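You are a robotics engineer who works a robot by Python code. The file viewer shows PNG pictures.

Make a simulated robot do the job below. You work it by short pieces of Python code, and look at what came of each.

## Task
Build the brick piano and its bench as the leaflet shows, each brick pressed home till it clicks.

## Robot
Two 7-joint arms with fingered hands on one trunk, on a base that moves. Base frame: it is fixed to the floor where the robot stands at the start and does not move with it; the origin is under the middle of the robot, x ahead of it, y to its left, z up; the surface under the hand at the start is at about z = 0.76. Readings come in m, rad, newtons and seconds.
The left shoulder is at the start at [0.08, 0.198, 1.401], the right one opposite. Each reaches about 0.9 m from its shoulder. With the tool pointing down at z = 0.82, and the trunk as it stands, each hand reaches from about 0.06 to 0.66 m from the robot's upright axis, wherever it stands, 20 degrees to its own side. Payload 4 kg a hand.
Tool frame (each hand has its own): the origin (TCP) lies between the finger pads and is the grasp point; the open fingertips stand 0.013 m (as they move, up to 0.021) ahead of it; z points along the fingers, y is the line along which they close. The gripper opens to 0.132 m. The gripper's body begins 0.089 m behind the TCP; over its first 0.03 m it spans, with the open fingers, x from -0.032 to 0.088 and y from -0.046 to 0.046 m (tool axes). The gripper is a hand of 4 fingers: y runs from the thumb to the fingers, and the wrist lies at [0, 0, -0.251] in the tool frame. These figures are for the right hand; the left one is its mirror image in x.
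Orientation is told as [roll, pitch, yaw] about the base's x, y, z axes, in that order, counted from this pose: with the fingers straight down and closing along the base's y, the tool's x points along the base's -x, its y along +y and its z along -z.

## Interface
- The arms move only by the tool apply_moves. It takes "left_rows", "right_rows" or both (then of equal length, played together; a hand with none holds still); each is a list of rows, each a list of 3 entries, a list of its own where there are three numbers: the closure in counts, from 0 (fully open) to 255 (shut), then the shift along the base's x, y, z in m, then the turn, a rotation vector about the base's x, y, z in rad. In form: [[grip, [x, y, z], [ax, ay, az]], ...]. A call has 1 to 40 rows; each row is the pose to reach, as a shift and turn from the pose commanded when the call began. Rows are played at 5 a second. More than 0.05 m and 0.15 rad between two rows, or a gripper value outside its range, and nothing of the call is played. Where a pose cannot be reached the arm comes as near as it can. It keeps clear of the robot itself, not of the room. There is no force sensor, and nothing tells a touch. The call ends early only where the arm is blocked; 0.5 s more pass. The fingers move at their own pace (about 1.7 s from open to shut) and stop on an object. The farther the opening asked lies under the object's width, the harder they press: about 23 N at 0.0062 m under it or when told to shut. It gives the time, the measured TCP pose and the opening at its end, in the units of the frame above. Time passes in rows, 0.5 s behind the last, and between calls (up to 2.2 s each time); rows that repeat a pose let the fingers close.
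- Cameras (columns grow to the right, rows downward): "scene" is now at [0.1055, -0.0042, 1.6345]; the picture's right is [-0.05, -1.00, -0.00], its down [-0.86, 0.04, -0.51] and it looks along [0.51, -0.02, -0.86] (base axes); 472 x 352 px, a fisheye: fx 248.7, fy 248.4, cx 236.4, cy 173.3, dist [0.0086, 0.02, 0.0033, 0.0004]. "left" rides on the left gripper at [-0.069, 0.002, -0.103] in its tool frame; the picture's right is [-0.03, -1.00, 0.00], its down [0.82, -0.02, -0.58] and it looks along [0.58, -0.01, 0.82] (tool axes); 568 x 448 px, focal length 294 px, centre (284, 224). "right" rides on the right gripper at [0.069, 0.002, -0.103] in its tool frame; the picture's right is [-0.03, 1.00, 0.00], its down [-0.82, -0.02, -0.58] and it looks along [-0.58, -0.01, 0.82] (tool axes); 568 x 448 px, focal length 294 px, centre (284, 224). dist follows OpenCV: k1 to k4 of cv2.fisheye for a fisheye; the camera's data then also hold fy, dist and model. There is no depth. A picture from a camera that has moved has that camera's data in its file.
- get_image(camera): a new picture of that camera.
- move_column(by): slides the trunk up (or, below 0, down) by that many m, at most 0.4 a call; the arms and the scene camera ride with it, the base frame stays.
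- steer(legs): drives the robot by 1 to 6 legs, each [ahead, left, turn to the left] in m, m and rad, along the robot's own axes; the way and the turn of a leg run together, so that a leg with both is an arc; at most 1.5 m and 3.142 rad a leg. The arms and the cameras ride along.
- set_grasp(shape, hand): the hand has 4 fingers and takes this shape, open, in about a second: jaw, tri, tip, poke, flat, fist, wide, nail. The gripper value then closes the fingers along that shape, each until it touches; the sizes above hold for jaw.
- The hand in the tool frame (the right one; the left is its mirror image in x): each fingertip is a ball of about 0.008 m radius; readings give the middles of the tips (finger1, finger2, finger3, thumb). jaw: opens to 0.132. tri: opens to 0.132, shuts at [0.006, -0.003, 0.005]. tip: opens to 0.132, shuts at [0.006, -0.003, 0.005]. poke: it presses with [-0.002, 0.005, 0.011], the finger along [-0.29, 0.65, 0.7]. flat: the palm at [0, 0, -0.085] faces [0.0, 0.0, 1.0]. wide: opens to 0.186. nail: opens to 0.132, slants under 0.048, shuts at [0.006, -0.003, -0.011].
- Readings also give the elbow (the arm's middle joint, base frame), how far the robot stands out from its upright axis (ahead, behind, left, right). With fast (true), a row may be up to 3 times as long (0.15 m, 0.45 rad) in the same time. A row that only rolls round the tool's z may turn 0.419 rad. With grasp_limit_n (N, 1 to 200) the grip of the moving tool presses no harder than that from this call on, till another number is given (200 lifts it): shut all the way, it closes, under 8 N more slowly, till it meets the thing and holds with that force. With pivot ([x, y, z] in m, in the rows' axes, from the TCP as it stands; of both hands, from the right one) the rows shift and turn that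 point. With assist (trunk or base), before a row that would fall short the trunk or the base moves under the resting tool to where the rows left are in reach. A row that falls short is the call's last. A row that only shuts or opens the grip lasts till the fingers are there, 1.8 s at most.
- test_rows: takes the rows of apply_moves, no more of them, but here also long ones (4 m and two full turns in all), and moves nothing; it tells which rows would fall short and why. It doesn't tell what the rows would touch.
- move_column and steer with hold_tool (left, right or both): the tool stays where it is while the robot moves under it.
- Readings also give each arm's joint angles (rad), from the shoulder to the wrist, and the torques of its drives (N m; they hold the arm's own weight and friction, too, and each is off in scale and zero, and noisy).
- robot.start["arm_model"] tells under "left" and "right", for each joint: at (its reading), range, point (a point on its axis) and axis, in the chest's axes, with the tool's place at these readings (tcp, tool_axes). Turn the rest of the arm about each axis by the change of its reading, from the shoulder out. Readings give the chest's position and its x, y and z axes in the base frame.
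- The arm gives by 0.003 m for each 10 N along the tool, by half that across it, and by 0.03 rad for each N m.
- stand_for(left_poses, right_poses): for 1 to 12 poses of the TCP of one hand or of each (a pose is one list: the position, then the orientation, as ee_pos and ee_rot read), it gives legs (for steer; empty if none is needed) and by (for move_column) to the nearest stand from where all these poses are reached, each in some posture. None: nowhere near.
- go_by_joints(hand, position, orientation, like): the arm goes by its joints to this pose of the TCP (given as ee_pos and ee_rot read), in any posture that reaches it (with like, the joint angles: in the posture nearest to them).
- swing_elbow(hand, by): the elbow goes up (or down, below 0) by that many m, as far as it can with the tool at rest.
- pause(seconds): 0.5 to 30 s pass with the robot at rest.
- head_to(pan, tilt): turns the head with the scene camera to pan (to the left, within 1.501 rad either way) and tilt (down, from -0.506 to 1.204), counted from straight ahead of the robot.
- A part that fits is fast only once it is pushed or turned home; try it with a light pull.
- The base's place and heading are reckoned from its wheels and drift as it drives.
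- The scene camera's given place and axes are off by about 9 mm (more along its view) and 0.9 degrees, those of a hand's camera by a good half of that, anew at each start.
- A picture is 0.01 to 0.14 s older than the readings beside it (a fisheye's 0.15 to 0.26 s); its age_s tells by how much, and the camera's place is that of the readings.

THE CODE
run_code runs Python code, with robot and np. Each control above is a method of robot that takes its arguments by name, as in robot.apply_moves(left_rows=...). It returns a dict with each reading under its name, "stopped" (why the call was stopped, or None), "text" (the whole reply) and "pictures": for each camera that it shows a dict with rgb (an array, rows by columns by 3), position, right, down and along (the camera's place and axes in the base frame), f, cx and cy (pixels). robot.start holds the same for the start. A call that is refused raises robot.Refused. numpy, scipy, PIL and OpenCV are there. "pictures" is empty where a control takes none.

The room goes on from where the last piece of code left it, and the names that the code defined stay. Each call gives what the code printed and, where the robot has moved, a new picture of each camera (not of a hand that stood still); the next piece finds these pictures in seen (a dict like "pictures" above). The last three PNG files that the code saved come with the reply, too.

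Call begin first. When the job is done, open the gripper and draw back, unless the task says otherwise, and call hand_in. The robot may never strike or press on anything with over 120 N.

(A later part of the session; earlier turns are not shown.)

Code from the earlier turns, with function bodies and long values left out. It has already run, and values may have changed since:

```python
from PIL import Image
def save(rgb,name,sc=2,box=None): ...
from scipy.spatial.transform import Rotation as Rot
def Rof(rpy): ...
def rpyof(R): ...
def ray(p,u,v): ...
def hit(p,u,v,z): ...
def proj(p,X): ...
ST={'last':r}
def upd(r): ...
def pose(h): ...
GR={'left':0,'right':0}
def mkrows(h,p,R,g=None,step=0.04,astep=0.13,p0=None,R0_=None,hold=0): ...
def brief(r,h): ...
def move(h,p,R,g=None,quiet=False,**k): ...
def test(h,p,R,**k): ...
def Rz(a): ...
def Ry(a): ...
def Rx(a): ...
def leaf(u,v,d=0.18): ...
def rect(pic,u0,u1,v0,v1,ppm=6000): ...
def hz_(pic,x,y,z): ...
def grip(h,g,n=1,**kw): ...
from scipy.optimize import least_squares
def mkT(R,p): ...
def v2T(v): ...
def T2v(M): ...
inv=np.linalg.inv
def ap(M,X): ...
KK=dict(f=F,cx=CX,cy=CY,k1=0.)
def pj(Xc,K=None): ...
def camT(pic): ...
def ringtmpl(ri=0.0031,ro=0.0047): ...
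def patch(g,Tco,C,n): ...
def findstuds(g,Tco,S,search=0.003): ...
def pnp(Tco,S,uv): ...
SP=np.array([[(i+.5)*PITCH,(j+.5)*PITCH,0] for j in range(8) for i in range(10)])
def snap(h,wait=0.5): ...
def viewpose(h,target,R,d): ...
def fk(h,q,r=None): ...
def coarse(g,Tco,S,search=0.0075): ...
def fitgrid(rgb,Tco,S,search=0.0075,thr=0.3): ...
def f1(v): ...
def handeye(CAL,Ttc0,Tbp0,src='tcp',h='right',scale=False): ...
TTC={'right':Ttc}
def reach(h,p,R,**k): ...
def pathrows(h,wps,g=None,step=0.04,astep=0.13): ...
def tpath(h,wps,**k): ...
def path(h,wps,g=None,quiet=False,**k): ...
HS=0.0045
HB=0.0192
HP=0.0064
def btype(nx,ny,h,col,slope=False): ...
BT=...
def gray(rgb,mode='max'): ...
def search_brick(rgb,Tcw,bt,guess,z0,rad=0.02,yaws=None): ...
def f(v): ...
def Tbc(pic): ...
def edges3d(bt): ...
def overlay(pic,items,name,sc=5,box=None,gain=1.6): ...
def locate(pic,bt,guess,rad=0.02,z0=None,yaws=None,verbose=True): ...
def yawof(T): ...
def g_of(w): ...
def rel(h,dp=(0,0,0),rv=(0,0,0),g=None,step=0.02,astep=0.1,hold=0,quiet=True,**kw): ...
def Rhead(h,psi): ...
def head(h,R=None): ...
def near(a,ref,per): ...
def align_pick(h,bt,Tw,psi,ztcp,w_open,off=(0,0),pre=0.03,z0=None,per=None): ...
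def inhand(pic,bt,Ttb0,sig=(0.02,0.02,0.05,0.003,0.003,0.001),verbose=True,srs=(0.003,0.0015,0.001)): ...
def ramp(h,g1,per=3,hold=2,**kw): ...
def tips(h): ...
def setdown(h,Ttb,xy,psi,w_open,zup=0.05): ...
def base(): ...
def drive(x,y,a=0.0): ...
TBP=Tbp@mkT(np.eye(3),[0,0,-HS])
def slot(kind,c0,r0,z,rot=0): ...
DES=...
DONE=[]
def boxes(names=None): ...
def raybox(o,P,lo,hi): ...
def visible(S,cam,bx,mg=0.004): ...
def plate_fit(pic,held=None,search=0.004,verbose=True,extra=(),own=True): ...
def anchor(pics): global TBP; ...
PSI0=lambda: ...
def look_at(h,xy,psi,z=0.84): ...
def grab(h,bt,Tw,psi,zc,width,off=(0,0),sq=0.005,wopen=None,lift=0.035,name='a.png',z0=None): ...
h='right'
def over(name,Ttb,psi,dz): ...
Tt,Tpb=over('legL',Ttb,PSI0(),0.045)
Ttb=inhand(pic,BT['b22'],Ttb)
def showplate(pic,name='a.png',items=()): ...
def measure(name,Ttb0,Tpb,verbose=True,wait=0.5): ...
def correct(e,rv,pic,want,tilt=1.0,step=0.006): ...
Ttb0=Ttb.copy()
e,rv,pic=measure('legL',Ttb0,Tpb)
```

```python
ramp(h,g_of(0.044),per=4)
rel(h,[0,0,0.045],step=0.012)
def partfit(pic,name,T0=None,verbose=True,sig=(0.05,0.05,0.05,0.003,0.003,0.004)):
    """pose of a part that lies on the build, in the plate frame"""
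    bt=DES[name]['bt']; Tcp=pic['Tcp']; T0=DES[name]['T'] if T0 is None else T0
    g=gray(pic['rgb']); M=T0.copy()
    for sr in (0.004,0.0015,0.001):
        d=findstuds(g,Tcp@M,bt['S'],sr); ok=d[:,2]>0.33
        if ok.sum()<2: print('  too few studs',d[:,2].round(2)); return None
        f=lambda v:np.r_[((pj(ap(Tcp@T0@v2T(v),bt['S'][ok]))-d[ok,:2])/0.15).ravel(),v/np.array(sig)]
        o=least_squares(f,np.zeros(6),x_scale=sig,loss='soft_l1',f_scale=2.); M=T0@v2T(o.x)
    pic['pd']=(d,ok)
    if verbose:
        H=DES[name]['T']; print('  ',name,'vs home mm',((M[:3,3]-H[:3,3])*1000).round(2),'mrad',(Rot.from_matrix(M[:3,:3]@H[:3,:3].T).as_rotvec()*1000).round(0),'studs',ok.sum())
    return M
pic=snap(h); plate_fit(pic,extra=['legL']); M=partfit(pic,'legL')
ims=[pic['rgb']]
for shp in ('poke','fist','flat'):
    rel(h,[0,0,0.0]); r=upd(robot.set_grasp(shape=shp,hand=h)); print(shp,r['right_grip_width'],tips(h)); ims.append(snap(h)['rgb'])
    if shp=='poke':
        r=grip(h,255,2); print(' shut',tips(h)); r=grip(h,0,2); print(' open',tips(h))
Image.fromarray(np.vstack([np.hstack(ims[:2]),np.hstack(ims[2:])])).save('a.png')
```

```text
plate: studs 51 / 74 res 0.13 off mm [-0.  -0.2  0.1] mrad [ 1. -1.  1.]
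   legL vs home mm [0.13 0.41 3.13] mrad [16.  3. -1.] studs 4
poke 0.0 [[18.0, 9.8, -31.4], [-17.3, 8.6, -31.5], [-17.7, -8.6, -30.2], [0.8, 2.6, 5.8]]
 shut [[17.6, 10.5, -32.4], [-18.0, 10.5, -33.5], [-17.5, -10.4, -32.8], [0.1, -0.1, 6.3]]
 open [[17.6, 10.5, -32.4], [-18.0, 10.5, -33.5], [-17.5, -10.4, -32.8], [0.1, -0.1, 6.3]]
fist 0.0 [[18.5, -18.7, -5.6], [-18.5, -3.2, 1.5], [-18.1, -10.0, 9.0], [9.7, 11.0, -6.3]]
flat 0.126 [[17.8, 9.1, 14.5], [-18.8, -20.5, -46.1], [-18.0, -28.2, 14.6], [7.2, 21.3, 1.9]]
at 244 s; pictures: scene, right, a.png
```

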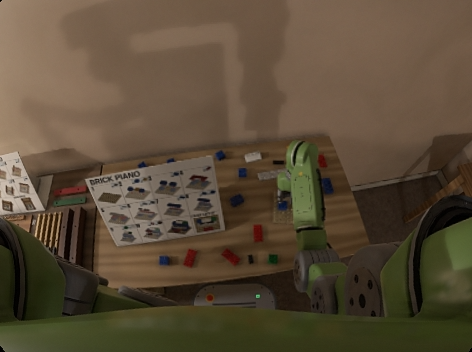

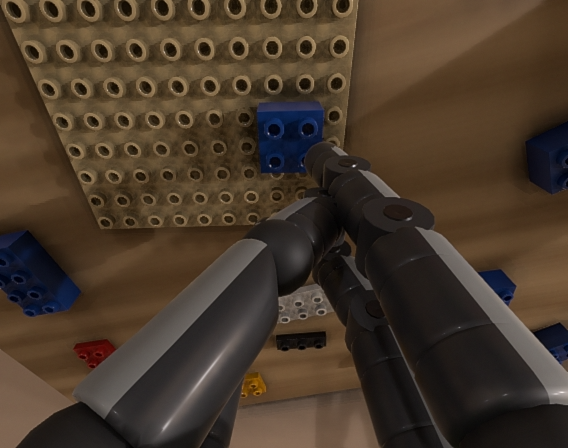

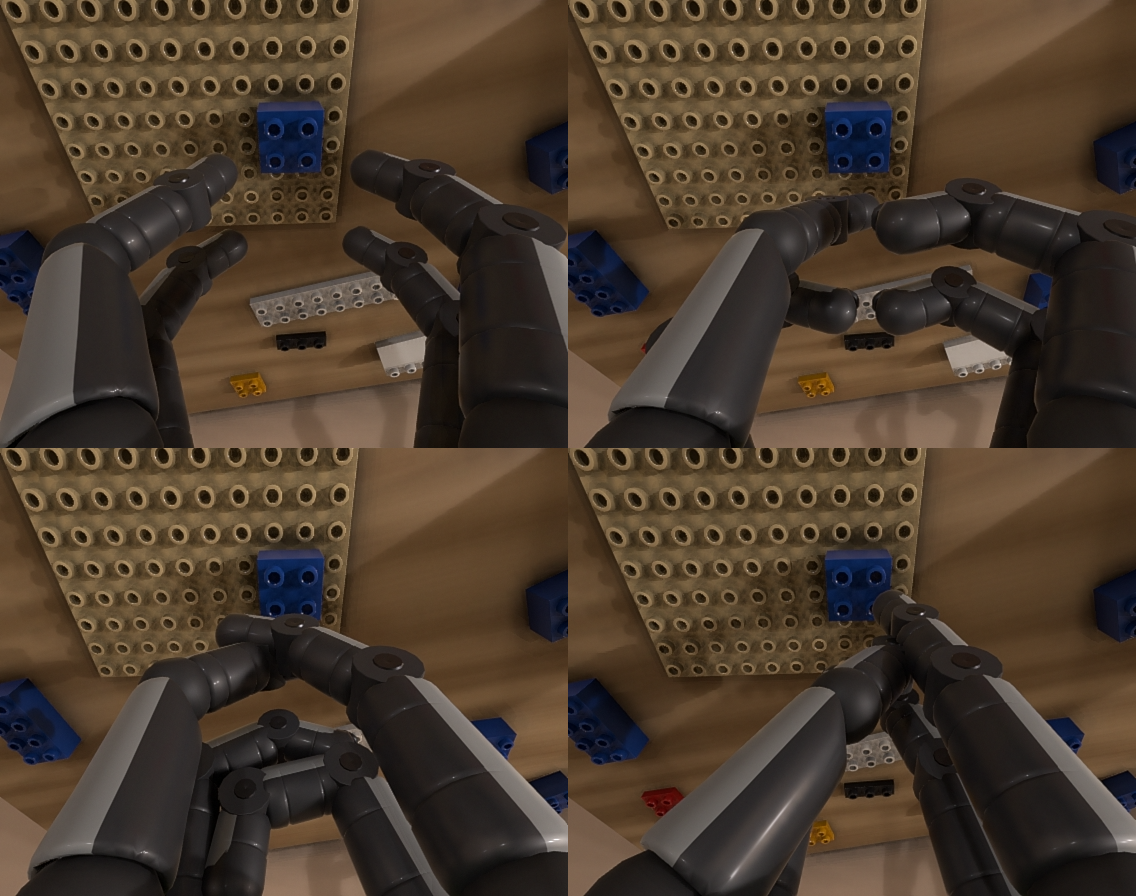

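```python
rel(h,[0,0,0.03])
r=upd(robot.set_grasp(shape='jaw',hand=h)); GR[h]=0; print(r['right_grip_width'],tips(h))
upd(robot.pause(seconds=1)); print(tips(h))
```

```text
0.1267 [[18.2, 71.2, 5.8], [-18.0, 71.1, 6.3], [-18.4, -71.9, 6.0], [17.3, -70.7, 7.3]]
[[18.0, 73.7, 4.4], [-18.0, 73.7, 4.9], [-17.5, -74.2, 5.0], [17.6, -74.2, 4.3]]
at 246 s; pictures: scene, right
```

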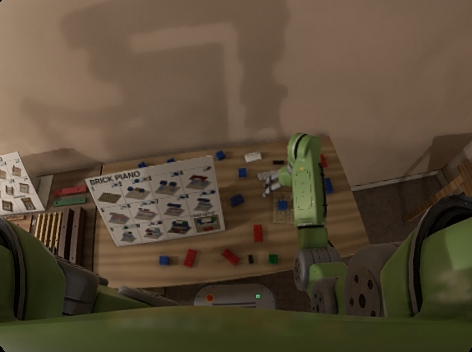

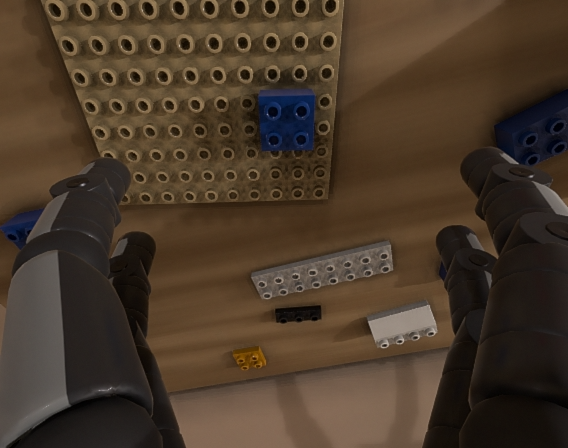

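```python
r=grip(h,255,2); print(tips(h))
def tool_over(xyz_plate,psi,tipx=0.018):
    """tool pose with the underside of the chosen tips (near pair: 0.018, both: 0) at a point of the plate frame"""
    R=Rhead('right',psi); return ap(TBP,xyz_plate)-R@np.array([tipx,0,0.013]),R
def servo_tool(xyz,psi,tipx,extra=(),n=2,verbose=True):
    for k in range(n):
        pic=snap('right'); Tcp=plate_fit(pic,extra=extra,verbose=False)
        Tm=TBP@inv(Tcp)@inv(TTC['right']); p,R=tool_over(xyz,psi,tipx)
        dp=p-Tm[:3,3]; rv=Rot.from_matrix(R@Tm[:3,:3].T).as_rotvec()
        if verbose: print('  servo mm',(dp*1000).round(1),'mrad',(rv*1000).round(0),'n',len(pic['used']))
        if np.abs(dp).max()<0.0006 and np.abs(rv).max()<0.01: break
        rel('right',dp,rv,step=0.008)
    return pic
def force(tau0):
    r=ST['last']; Tt,pts,axs=fk('right',r['right_joint angles'])
    J=np.array([np.cross(axs[i],Tt[:3,3]-pts[i])[2] for i in range(7)])
    dt=np.array(r['right_joint torques'])-tau0
    return -(J@dt)/(J@J)
c=DES['legL']['T'][:3,3]; top=HB+HS+0.0035
p,R=tool_over([c[0],c[1],top+0.012],PSI0()); path(h,[(p,R)],quiet=True)
pic=servo_tool([c[0],c[1],top+0.003],PSI0(),0.018,extra=['legL'])
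tau0=np.array(ST['last']['right_joint torques'])
def pstate(name):
    pic=snap(h,0); upd(robot.pause(seconds=0.5)); Tcp=plate_fit(pic,extra=[name],verbose=False)
    Tm=inv(Tcp)@inv(TTC['right']); t=np.array(ST['last']['right_fingertips'])
    print('  tool z',round(Tm[2,3]*1000,1),'tip z',(t[:,2]*1000).round(0),'tip y',(t[:,1]*1000).round(0),'F',round(force(tau0),1),end=' ')
    partfit(pic,name); return pic
tot=0
for dz in (0.004,0.002,0.002,0.002,0.002):
    rel(h,[0,0,-dz],step=0.002); tot+=dz; print(round(tot*1000),end=''); pic=pstate('legL')
showplate(pic);
```

```text
[[18.2, 5.0, 5.3], [-18.1, 3.7, 4.5], [-18.0, -6.1, 4.5], [18.3, -3.9, 5.2]]
  servo mm [-0.4 -1.  -9.8] mrad [-4.  3. -0.] n 49
  servo mm [ 0.5  0.9 -0.2] mrad [ 2. -1.  1.] n 45
4  tool z 39.8 tip z [5. 4. 4. 5.] tip y [ 5.  4. -6. -4.] F 2.4    legL vs home mm [0.   0.15 3.18] mrad [-5.  3. -5.] studs 2
6  tool z 39.8 tip z [5. 4. 4. 5.] tip y [ 5.  4. -6. -4.] F 5.1    legL vs home mm [0.03 0.12 3.3 ] mrad [-5.  3. -5.] studs 2
8  tool z 39.3 tip z [5. 4. 4. 5.] tip y [ 5.  4. -6. -4.] F 8.1    legL vs home mm [-0.07  0.28  2.34] mrad [-5.  0. -1.] studs 2
10  tool z 38.1 tip z [5. 4. 4. 5.] tip y [ 5.  4. -6. -4.] F 9.9    legL vs home mm [-0.41  1.55  1.8 ] mrad [-12.  -1.  -4.] studs 2
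12  tool z 37.3 tip z [5. 4. 4. 5.] tip y [ 5.  4. -6. -4.] F 11.8    legL vs home mm [-0.15  1.38  1.29] mrad [-10.   0.  -3.] studs 2
at 260 s; pictures: scene, right, a.png
```

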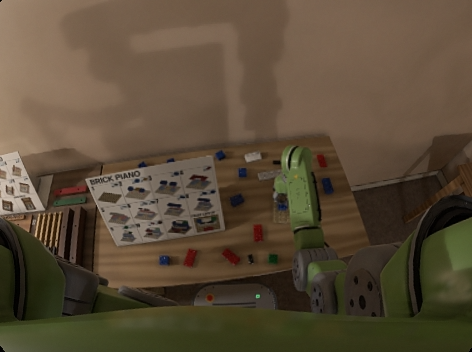

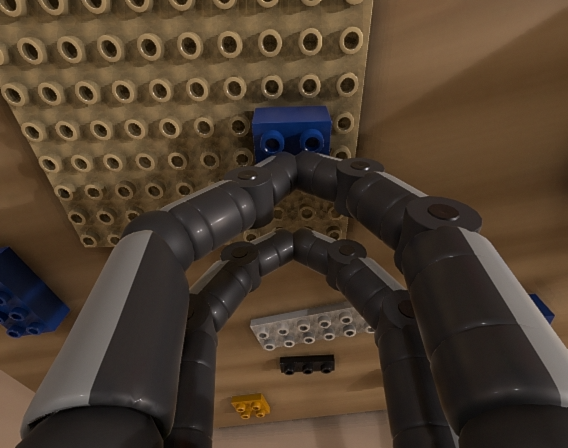

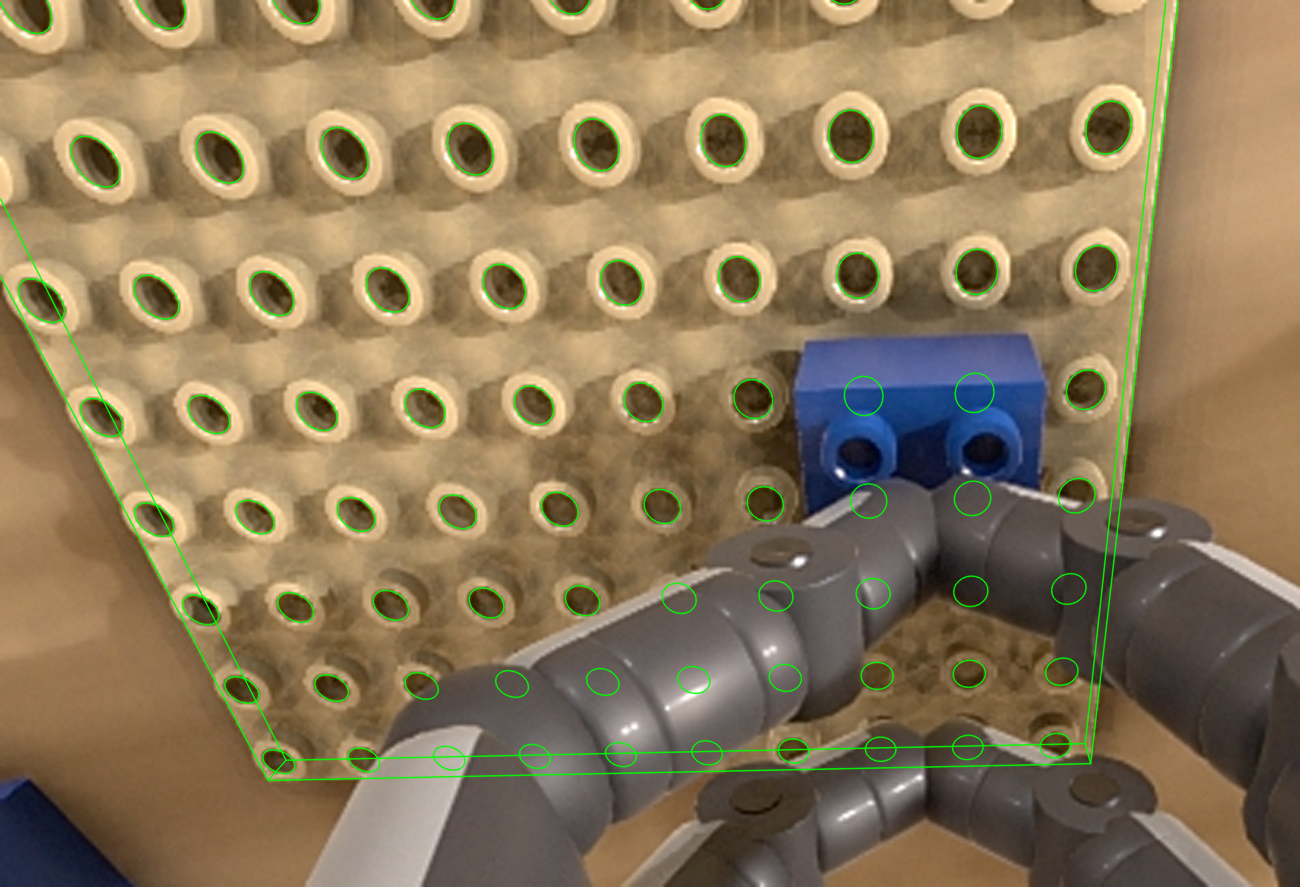

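```python
def pstate(name):
    pic=snap(h,0.5); Tcp=plate_fit(pic,extra=[name],verbose=False)
    Tm=inv(Tcp)@inv(TTC['right']); t=np.array(ST['last']['right_fingertips'])
    c=DES[name]['T'][:3,3]+[0,0,DES[name]['bt']['h']+HS]
    pcen=ap(Tbc(pic)@Tcp,[.08,.064,0])-ap(TBP,[.08,.064,0])
    print('  near tips-top',((ap(Tm,[0.018,0,0.013])-c)*1000).round(1),'tilt',(Tm[:2,2]*1000).round(0),'plate',(pcen*1000).round(1),'F',round(force(tau0),1),end=' ')
    partfit(pic,name); return pic
pic=pstate('legL')
for dz in (0.002,0.002,0.002):
    rel(h,[0,0,-dz],step=0.002); tot+=dz; print(round(tot*1000),end=''); pic=pstate('legL')
print(tips(h))
showplate(pic);
```

```text
near tips-top [-0.2  2.5  0.5] tilt [ 2. -0.] plate [ 0.2  0.3 -1.3] F 11.6    legL vs home mm [-0.11  1.39  1.13] mrad [-10.   1.  -5.] studs 2
14  near tips-top [-0.2  2.3  0.2] tilt [ 2. -0.] plate [ 0.1  0.5 -1.3] F 14.2    legL vs home mm [-0.08  0.97  1.29] mrad [-8.  1. -3.] studs 2
16  near tips-top [-0.4  2.2 -0. ] tilt [ 1. -1.] plate [ 0.2  0.4 -1.2] F 14.6    legL vs home mm [-0.06  1.05  0.77] mrad [-8.  1. -4.] studs 2
18  near tips-top [-0.8  1.7 -0.7] tilt [-1. -1.] plate [0.2 0.9 0.3] F 17.7    legL vs home mm [-0.04  0.7   0.06] mrad [-5.  0. -1.] studs 2
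[[18.4, 4.7, 4.1], [-18.1, 3.7, 4.5], [-18.0, -6.1, 4.5], [18.4, -3.8, 5.5]]
at 264 s; pictures: scene, a.png
```

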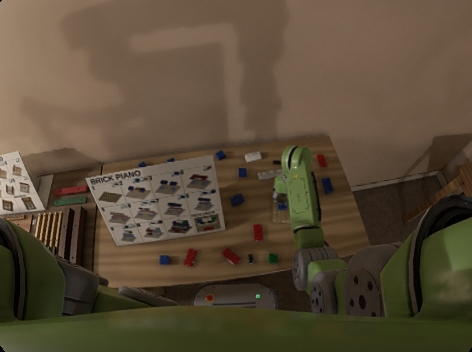

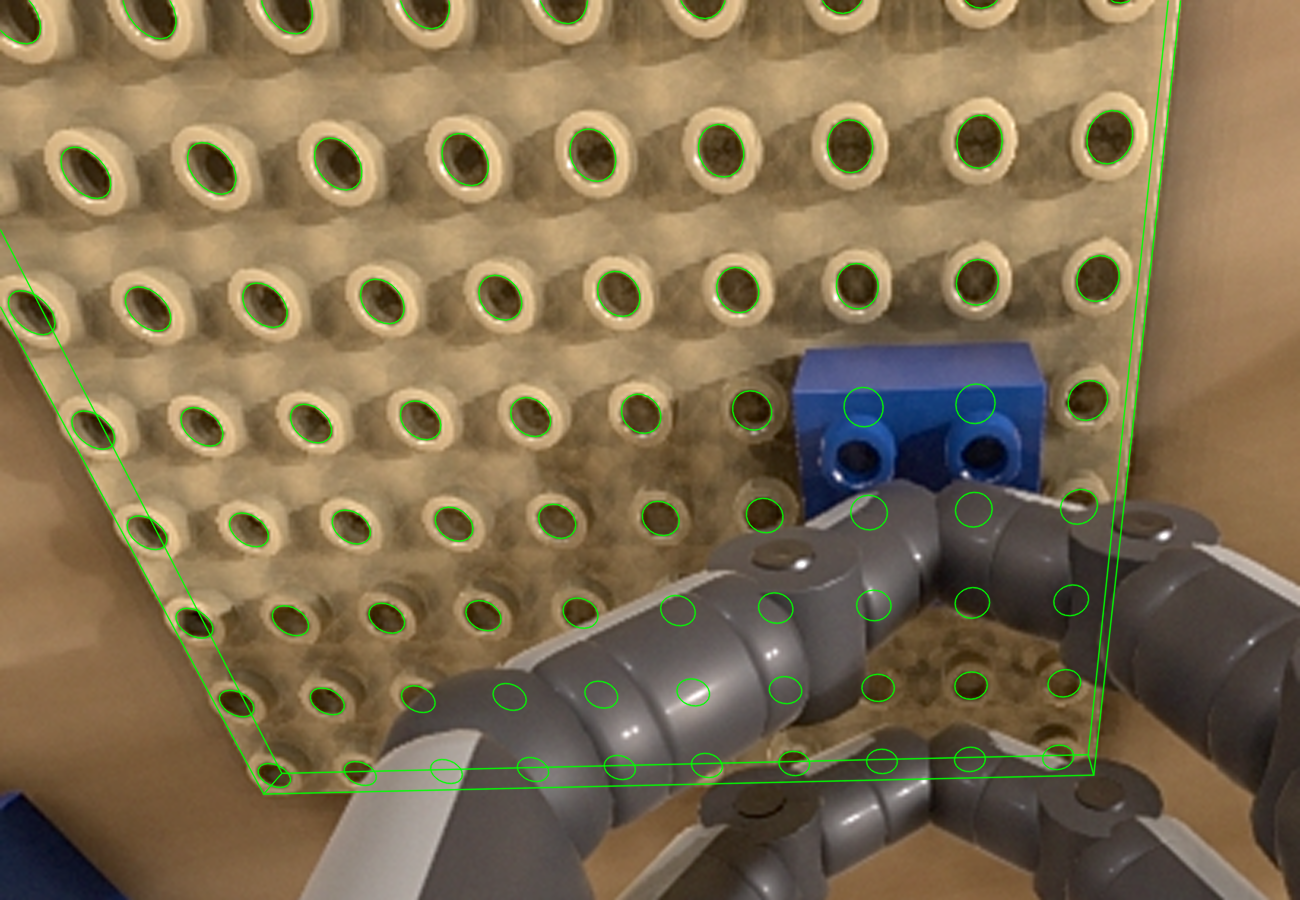

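```python
for dz in (0.003,0.003,0.003):
    rel(h,[0,0,-dz],step=0.002); tot+=dz; print(round(tot*1000),end=''); pic=pstate('legL')
print(tips(h),ST['last']['right_joint torques'],tau0)
rel(h,[0,0,tot+0.03],step=0.01)
grip(h,0,2)
def views(tgt_plate,psis,d=0.17,pitch=0.0,extra=()):
    out=[]
    for ps in psis:
        R=Rhead('right',PSI0()+ps)@Ry(pitch); p=viewpose('right',ap(TBP,tgt_plate),R,d)
        path('right',[(p,R)],quiet=True); pic=snap('right'); plate_fit(pic,extra=extra,verbose=False); out.append(pic)
    return out
def multifit(pics,name,verbose=True):
    bt=DES[name]['bt']; H=DES[name]['T']; obs=[]
    for p in pics:
        M=partfit(p,name,verbose=False)
        if M is not None: obs.append((p['Tcp'],)+p['pd'])
    f=lambda v:np.concatenate([((pj(ap(Tcp@H@v2T(v),bt['S'][ok]))-d[ok,:2])/0.15).ravel() for Tcp,d,ok in obs]+[v[:3]/0.05])
    o=least_squares(f,np.zeros(6),x_scale=[.01]*3+[.0003]*3,loss='soft_l1',f_scale=2.); M=H@v2T(o.x)
    zs=(ap(M,bt['S'])-ap(H,bt['S']))[:,2]*1000
    if verbose: print(name,'vs home mm',((M[:3,3]-H[:3,3])*1000).round(2),'mrad',(Rot.from_matrix(M[:3,:3]@H[:3,:3].T).as_rotvec()*1000).round(0),'stud z',zs.min().round(2),zs.max().round(2),'res',(o.fun[:-3].std()*.15).round(2),'n',[int(x[2].sum()) for x in obs])
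    return M
c=DES['legL']['T'][:3,3]+[0,0,HB]
V=views(c,(0,1.4,-1.4),extra=['legL']); multifit(V,'legL')
ims=[overlay(p,[(p['Tcp']@DES['legL']['T'],BT['b22'])],None,5,box=(224,164,344,284)) for p in V]
Image.fromarray(np.hstack(ims)).save('a.png')
```

```text
21  near tips-top [-1.1  0.9 -1.7] tilt [-2. -3.] plate [0.3 0.5 0.4] F 20.5    legL vs home mm [-0.01 -0.09 -0.28] mrad [ 1. -0.  1.] studs 2
24  near tips-top [-1.3  0.9 -1.9] tilt [-1. -3.] plate [0.4 0.5 0.4] F 24.1    legL vs home mm [-0.03  0.02 -0.52] mrad [ 1. -0. -1.] studs 2
27  near tips-top [-1.6  0.9 -2.6] tilt [-2. -6.] plate [ 0.9  0.2 -0.7] F 25.9    legL vs home mm [-0.03 -0.14 -0.09] mrad [ 1. -1.  3.] studs 2
[[17.6, 3.6, 2.8], [-18.1, 3.7, 4.5], [-18.0, -6.1, 4.5], [19.1, -4.1, 3.7]] [-0.08, 1.83, -1.17, -1.96, -0.62, -2.54, -0.17] [-8.100e-01  1.162e+01  8.330e+00  7.040e+00 -6.000e-02  1.000e-02
 -7.000e-02]
legL vs home mm [-0.09 -0.02  0.03] mrad [-1.  3.  2.] stud z -0.01 0.06 res 0.09 n [4, 4, 4]
at 281 s; pictures: scene, right, a.png
```

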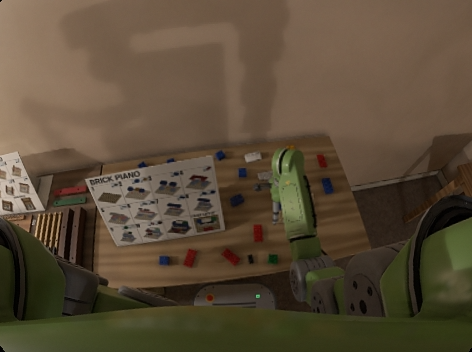

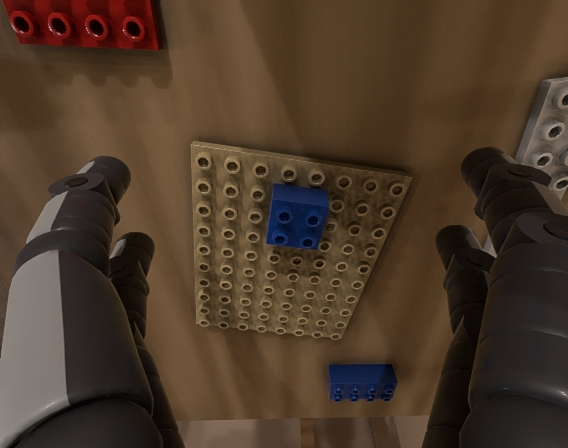

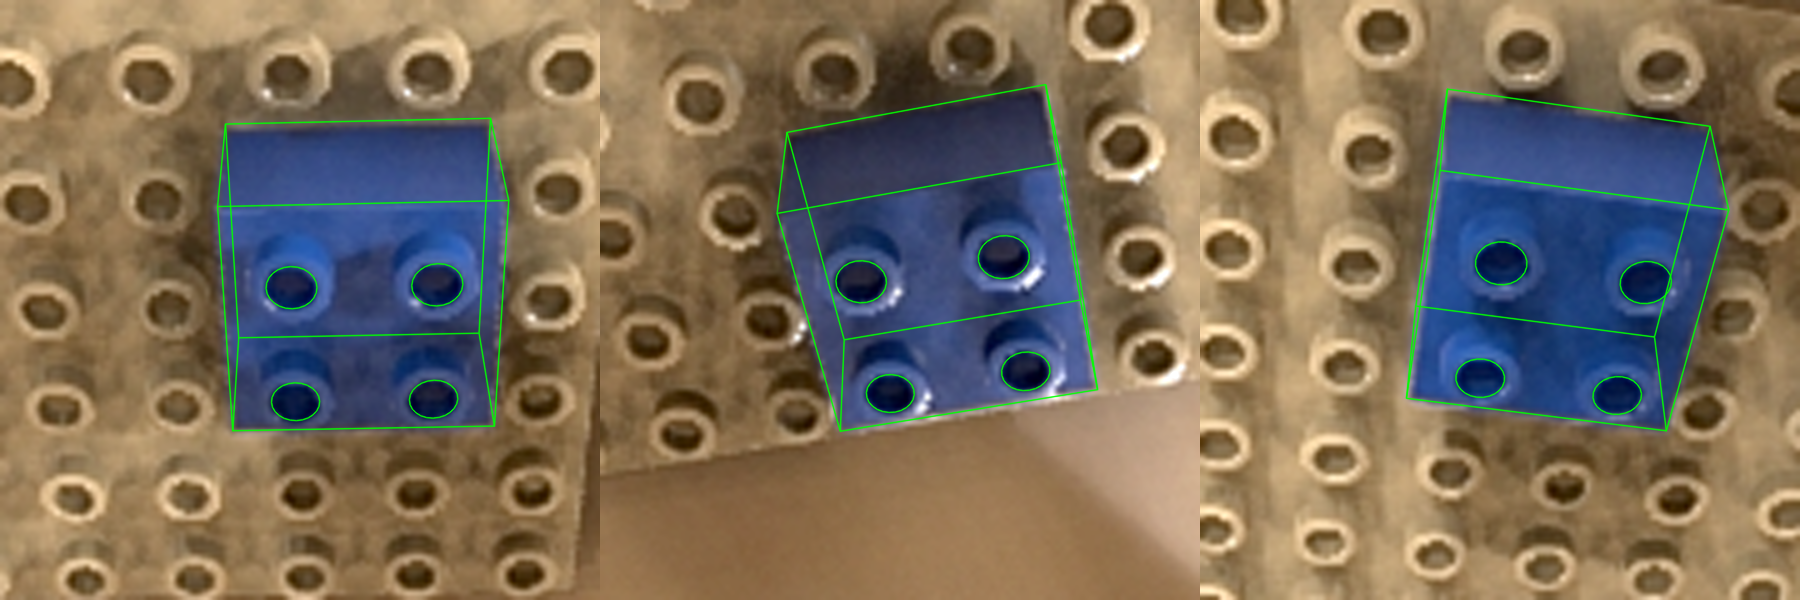

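```python
DONE.append('legL')
dH=0.004-HS; HS=0.004; ZT=0.7605
for b in BT.values(): b['S'][:,2]=b['h']+HS
SB=SP+[0,0,HS]; TBP=TBP@mkT(np.eye(3),[0,0,-dH])
anchor([dict(p,Tcp=p['Tcp']@mkT(np.eye(3),[0,0,-dH])) for p in V])
def home_pose(z=0.90):
    B=base(); path('right',[(pose('right')[0]*[1,1,0]+[0,0,max(z,pose('right')[0][2])],pose('right')[1]),(ap(B,[0.43,-0.23,z]),Rhead('right',0))],quiet=True)
home_pose()
r=drive(0.33,-0.12)
GR[h]=g_of(0.06)
c=np.array([0.917,-0.376]); path(h,[([0.86,-0.376,0.84],Rhead(h,0.1))],quiet=True); pic=snap(h)
Tw=locate(pic,BT['orange'],c); overlay(pic,[(inv(Tbc(pic))@Tw,BT['orange'])],'a.png',6)
print(ST['last']['stands out'],ST['last']['robot x, y, heading'])
```

```text
plate centre [ 0.6329 -0.3499  0.767 ] yaw -97.12
base [0.33, -0.125, -0.004] None
  found [ 0.9087 -0.3824] yaw 4.8 score 0.61 studs 4 / 4 res 0.05
[0.592, 0.275, 0.63, 0.325] [0.33, -0.125, -0.004]
at 289 s; pictures: scene, right, left, a.png
```

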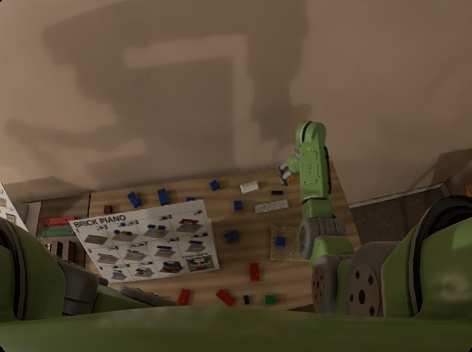

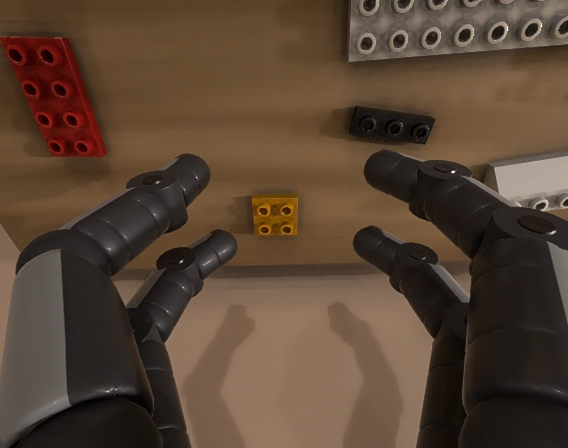

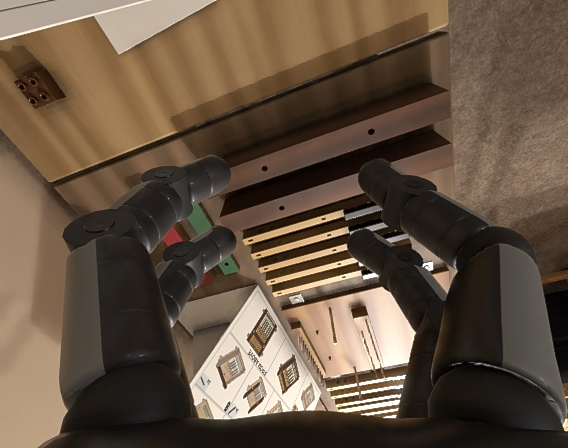

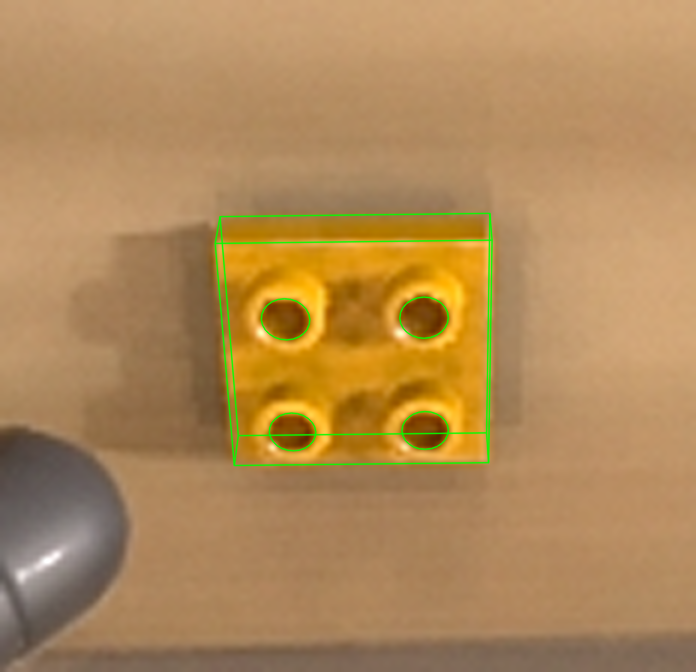

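```python
def hitp(pic,u,v,z):
    T=Tbc(pic); d=T[:3,:3]@np.array([(u-KK['cx'])/KK['f'],(v-KK['cy'])/KK['f'],1]); return T[:3,3]+d*(z-T[2,3])/d[2]
print('table edge',hitp(pic,280,264,ZT).round(3))
Ttb=grab(h,BT['orange'],Tw,0,0.0080,0.032,off=(-0.018,0))
print(ST['last']['stands out'][0]+ST['last']['robot x, y, heading'][0])
```

```text
table edge [ 0.959 -0.376  0.76 ]
  found [ 0.9091 -0.3832] yaw 4.9 score 0.65 studs 4 / 4 res 0.07
  corr mm [ -0.1   0.5 -28.7] mrad [-2.  6. -4.]
  found [ 0.9096 -0.3828] yaw 4.5 score 0.64 studs 4 / 4 res 0.13
  corr mm [ 0.5 -0.5 -1.3] mrad [ 8. -3. -1.]
  found [ 0.909  -0.3819] yaw 4.6 score 0.64 studs 4 / 4 res 0.15
  in hand: pos mm [-17.8  -0.2  13.8] change mrad/mm [-14.6  -6.2  -3.8  -0.1  -0.2   0.2] studs 4 res 0.04
  in hand: pos mm [-17.2   0.4  14.1] change mrad/mm [-2.9 -1.6 -6.  -0.6  0.6 -0.3] studs 4 res 0.01
  w 0.0271 [[19.0, 20.2, 4.6], [-17.8, 22.2, 6.0], [-18.1, -21.8, 4.4], [19.4, -22.3, 5.0]]
  too few studs [0.16 0.   0.13 0.  ]
0.954
at 300 s; pictures: scene, right, a.png
```

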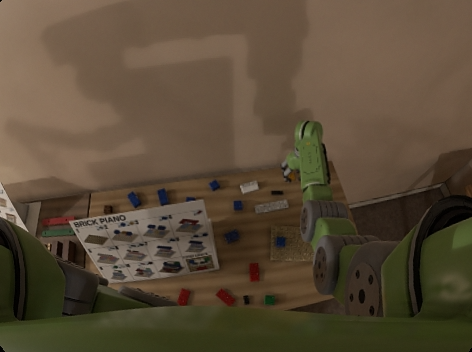

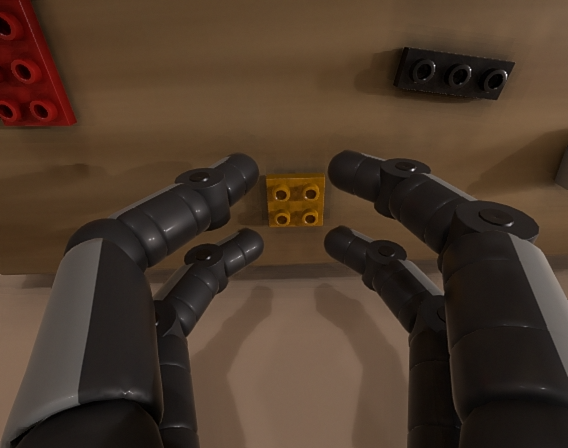

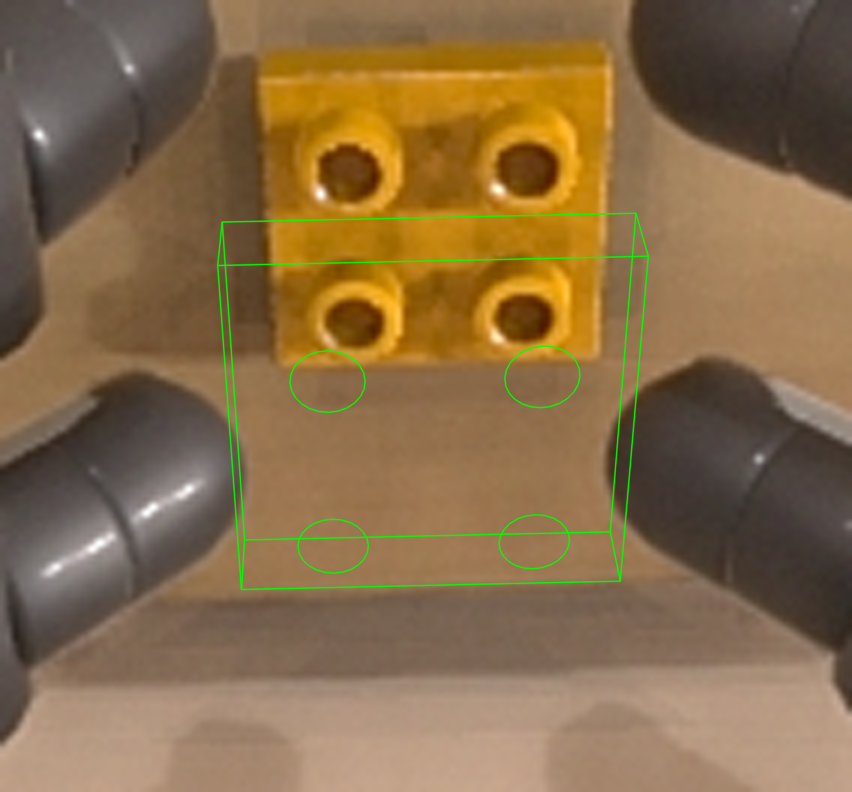

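```python
rel(h,[-0.01,0,0.02])
r=upd(robot.set_grasp(shape='nail',hand=h)); GR[h]=0
r=grip(h,g_of(0.044),3); print(r['right_grip_width'],tips(h))
pic=snap(h); Tw=locate(pic,BT['orange'],Tw[:2,3],rad=0.005)
Tw,pic=align_pick(h,BT['orange'],Tw,0,ZT+0.002,0.044,off=(-0.018,0),pre=0.02)
tau0=np.array(ST['last']['right_joint torques'])
Ttb=inv(pic['Tbt'])@Tw
for k in range(6):
    pic=snap(h); Ttb=inhand(pic,BT['orange'],inv(pic['Tbt'])@Tw,verbose=False,sig=(0.003,0.003,0.02,0.003,0.003,0.002))
    print('tcp over table',round((pic['Tbt'][2,3]-ZT)*1000,1),'by sight',(Ttb[:3,3]*1000).round(1),'F',round(force(tau0),1),np.array(tips(h))[:,2])
    if force(tau0)>4: break
    rel(h,[0,0,-0.0015])
overlay(pic,[(inv(TTC[h])@Ttb,BT['orange'])],'a.png',6,box=(190,150,400,330));
```

```text
0.0433 [[18.4, 30.2, -11.1], [-17.5, 30.3, -11.2], [-18.4, -30.3, -11.0], [18.2, -29.8, -10.7]]
  found [ 0.9097 -0.3817] yaw 4.9 score 0.63 studs 4 / 4 res 0.05
  found [ 0.9104 -0.3808] yaw 4.8 score 0.59 studs 4 / 4 res 0.19
  corr mm [  0.7  -0.7 -22.1] mrad [-2.  4.  2.]
  found [ 0.9088 -0.3808] yaw 4.5 score 0.64 studs 4 / 4 res 0.12
  corr mm [ 0.2 -0.   3.1] mrad [  1.   2. -12.]
tcp over table 1.9 by sight [-17.8   0.3   1.8] F -1.1 [-11.1 -11.2 -11.  -10.7]
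tcp over table 0.5 by sight [-17.4   0.3   0.1] F -0.7 [-11.1 -11.2 -11.  -10.7]
tcp over table -0.2 by sight [-17.8  -0.2  -1.1] F -0.8 [-11.1 -11.2 -11.  -10.7]
tcp over table -2.9 by sight [-17.1  -0.2  -2.5] F -1.0 [-11.1 -11.2 -11.  -10.7]
tcp over table -2.1 by sight [-16.9  -0.4  -3.2] F 1.0 [-11.1 -11.2 -11.  -10.7]
tcp over table -2.5 by sight [-17.   -0.2  -3.5] F 3.9 [-11.1 -11.2 -11.  -10.7]
at 315 s; pictures: scene, right, a.png
```

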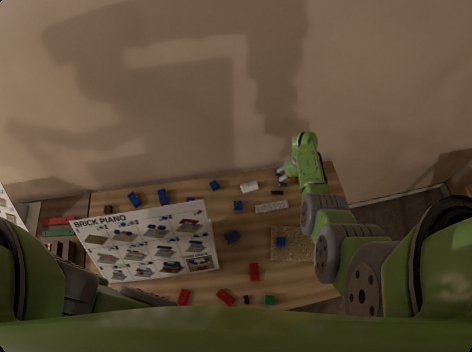

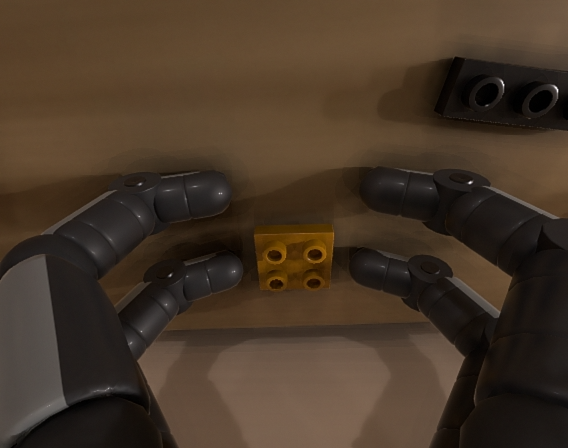

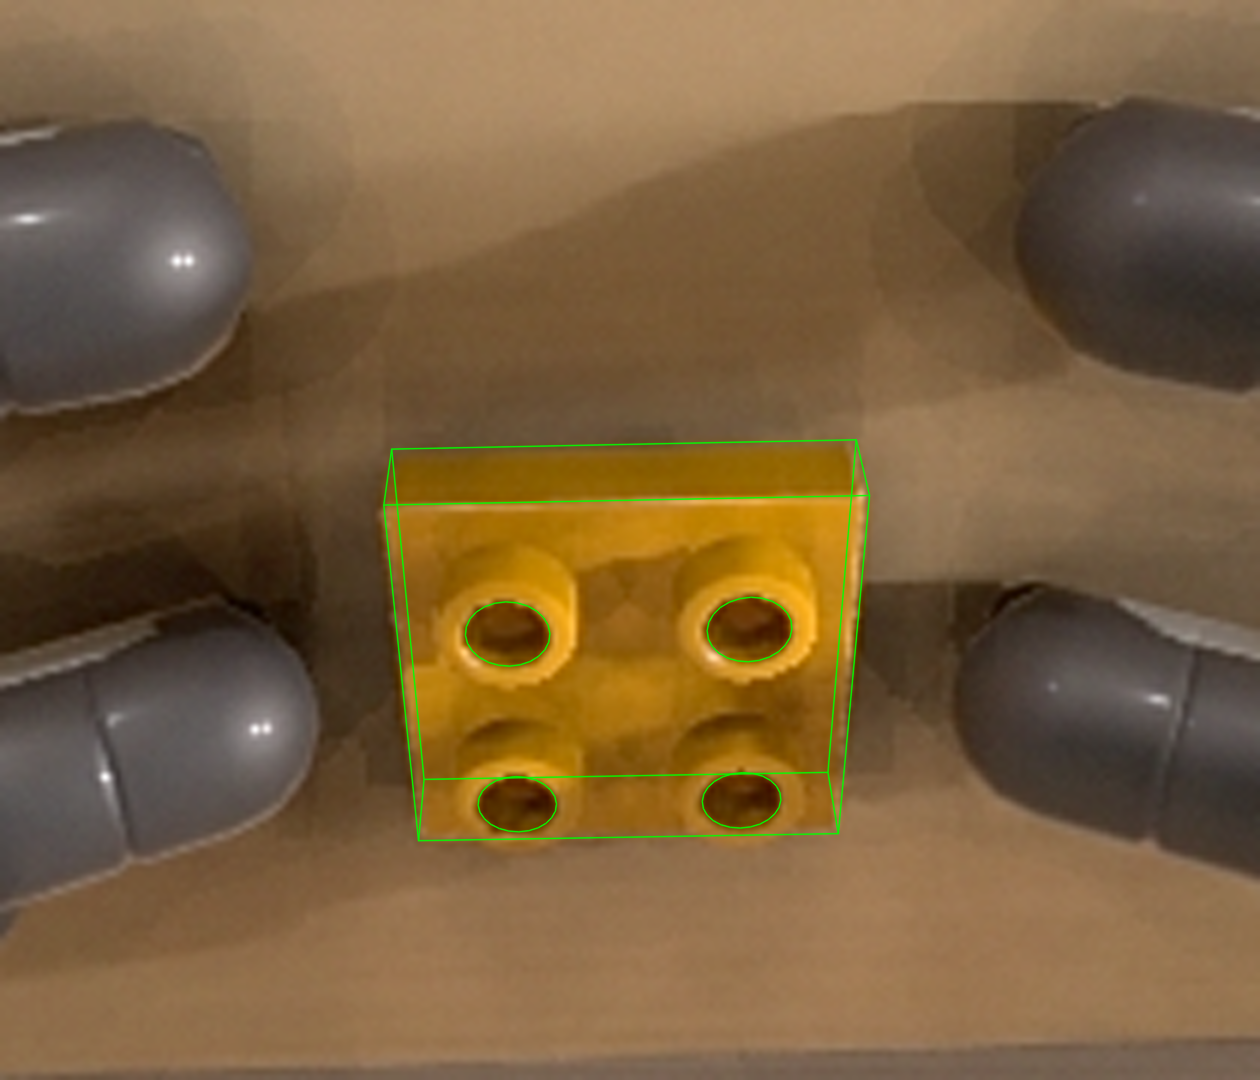

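```python
r=ramp(h,g_of(0.025),per=3); print(r['right_grip_width'],tips(h),round(force(tau0),1))
p1=snap(h); Ttb=inhand(p1,BT['orange'],Ttb)
im1=overlay(p1,[(inv(TTC[h])@Ttb,BT['orange'])],None,4,box=(200,150,390,330))
r=rel(h,[0,0,0.012],step=0.004); print(r['right_grip_width'],tips(h))
p1=snap(h); Ttb=inhand(p1,BT['orange'],Ttb)
im2=overlay(p1,[(inv(TTC[h])@Ttb,BT['orange'])],None,4,box=(200,150,390,330))
Image.fromarray(np.hstack([im1,im2])).save('a.png')
```

```text
0.0262 [[17.4, 20.4, -11.3], [-18.1, 21.8, -10.5], [-17.7, -21.8, -10.6], [19.0, -21.5, -11.2]] 5.9
  in hand: pos mm [-16.4   0.2  -3.4] change mrad/mm [-7.6  3.6 -6.  -0.7  0.5 -0.1] studs 4 res 0.02
0.0248 [[17.6, 20.1, -10.3], [-18.6, 20.7, -10.1], [-17.7, -20.2, -10.7], [19.0, -21.5, -11.2]]
  too few studs [0. 0. 0. 0.]
at 323 s; pictures: scene, right, a.png
```

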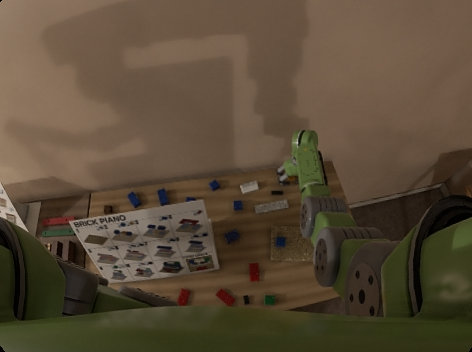

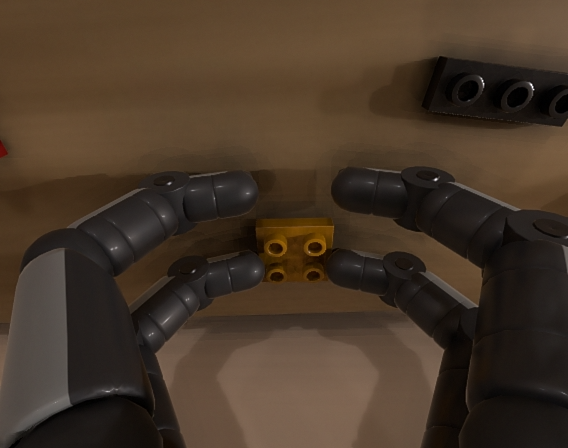

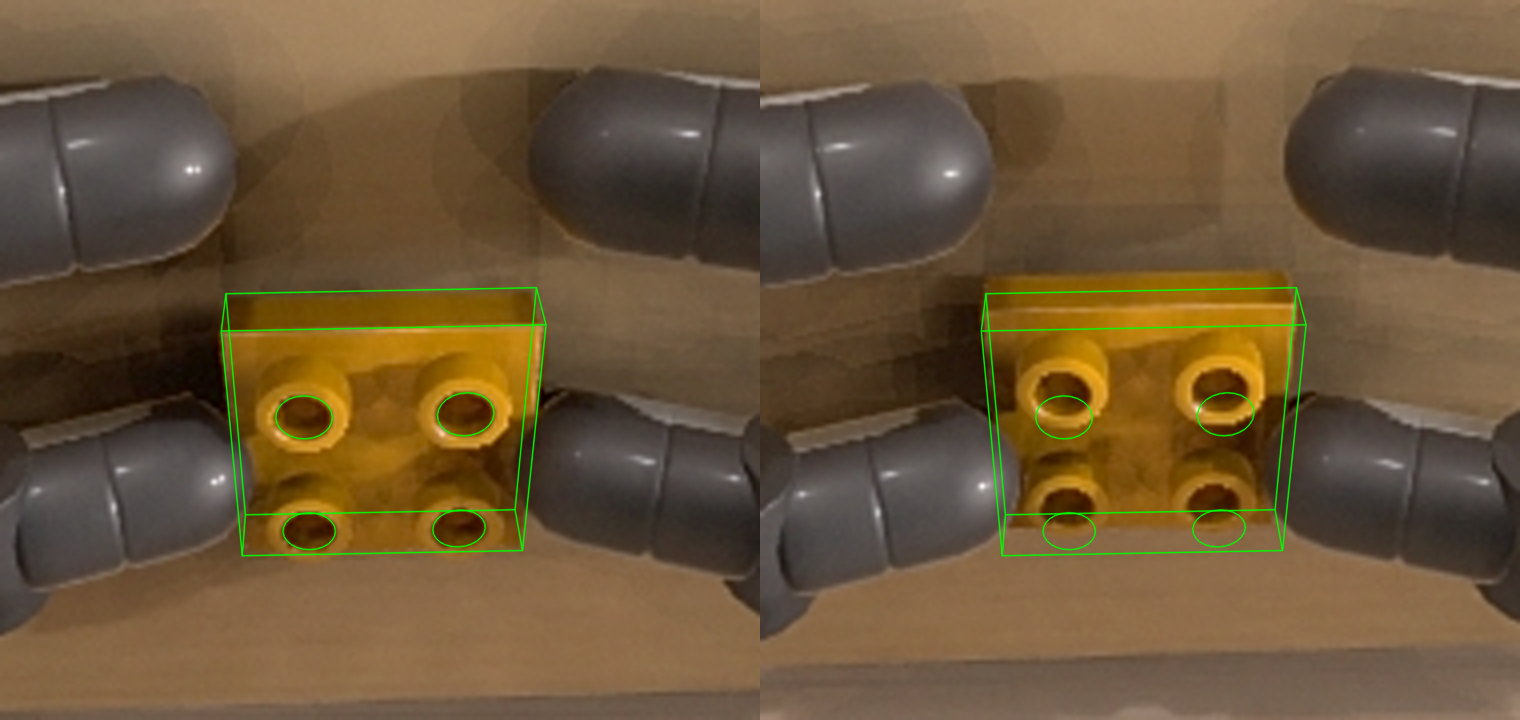

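```python
r=grip(h,g_of(0.044),3)
pic=snap(h); Tw=locate(pic,BT['orange'],Tw[:2,3],rad=0.005)
tau0=np.array(ST['last']['right_joint torques'])
Tw,pic=align_pick(h,BT['orange'],Tw,0,ZT-0.002,0.044,off=(-0.018,0),pre=0.008)
rel(h,[0,0,-0.004],step=0.002)
pic=snap(h); Ttb=inhand(pic,BT['orange'],inv(pic['Tbt'])@Tw,sig=(0.003,0.003,0.02,0.003,0.003,0.002)); print('F',round(force(tau0),1))
r=grip(h,255,2,grasp_limit_n=5); print(r['t'],r['right_grip_width'],tips(h),round(force(tau0),1))
p1=snap(h); Ttb=inhand(p1,BT['orange'],Ttb); print(ST['last']['right_grip_width'],tips(h))
im1=overlay(p1,[(inv(TTC[h])@Ttb,BT['orange'])],None,4,box=(200,150,390,330))
r=rel(h,[0,0,0.016],step=0.008); print(r['right_grip_width'],tips(h))
p1=snap(h); Ttb=inhand(p1,BT['orange'],Ttb)
im2=overlay(p1,[(inv(TTC[h])@Ttb,BT['orange'])],None,4,box=(200,150,390,330))
Image.fromarray(np.hstack([im1,im2])).save('a.png')
```

```text
found [ 0.908  -0.3816] yaw 4.1 score 0.66 studs 4 / 4 res 0.14
  found [ 0.909  -0.3816] yaw 3.9 score 0.64 studs 4 / 4 res 0.13
  corr mm [ 0.1 -0.2 -8. ] mrad [-5.  3. -0.]
  found [ 0.9084 -0.3819] yaw 3.9 score 0.62 studs 4 / 4 res 0.17
  corr mm [ 0.2  0.5 -1.2] mrad [ 3. -2. -3.]
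  in hand: pos mm [-16.5   0.1  -3.6] change mrad/mm [-1.1 -1.1 -0.3  0.4  0.9  0.1] studs 4 res 0.12
F 5.4
330.1 0.0277 [[17.8, 19.4, -11.9], [-17.7, 21.8, -10.6], [-18.7, -21.8, -11.4], [19.5, -20.7, -10.4]] 5.6
  in hand: pos mm [-16.3   0.4  -3.9] change mrad/mm [-8.2 -4.8 -5.6 -0.2  0.3  0.3] studs 4 res 0.04
0.0223 [[17.2, 11.3, -11.1], [-18.3, 23.5, -10.2], [-18.7, -21.8, -11.4], [19.5, -15.8, -11.3]]
0.0123 [[18.0, 5.2, -11.9], [-18.3, 23.5, -10.2], [-18.2, -23.6, -11.4], [19.3, -8.7, -9.4]]
  too few studs [0.13 0.   0.14 0.  ]
at 333 s; pictures: scene, right, a.png
```

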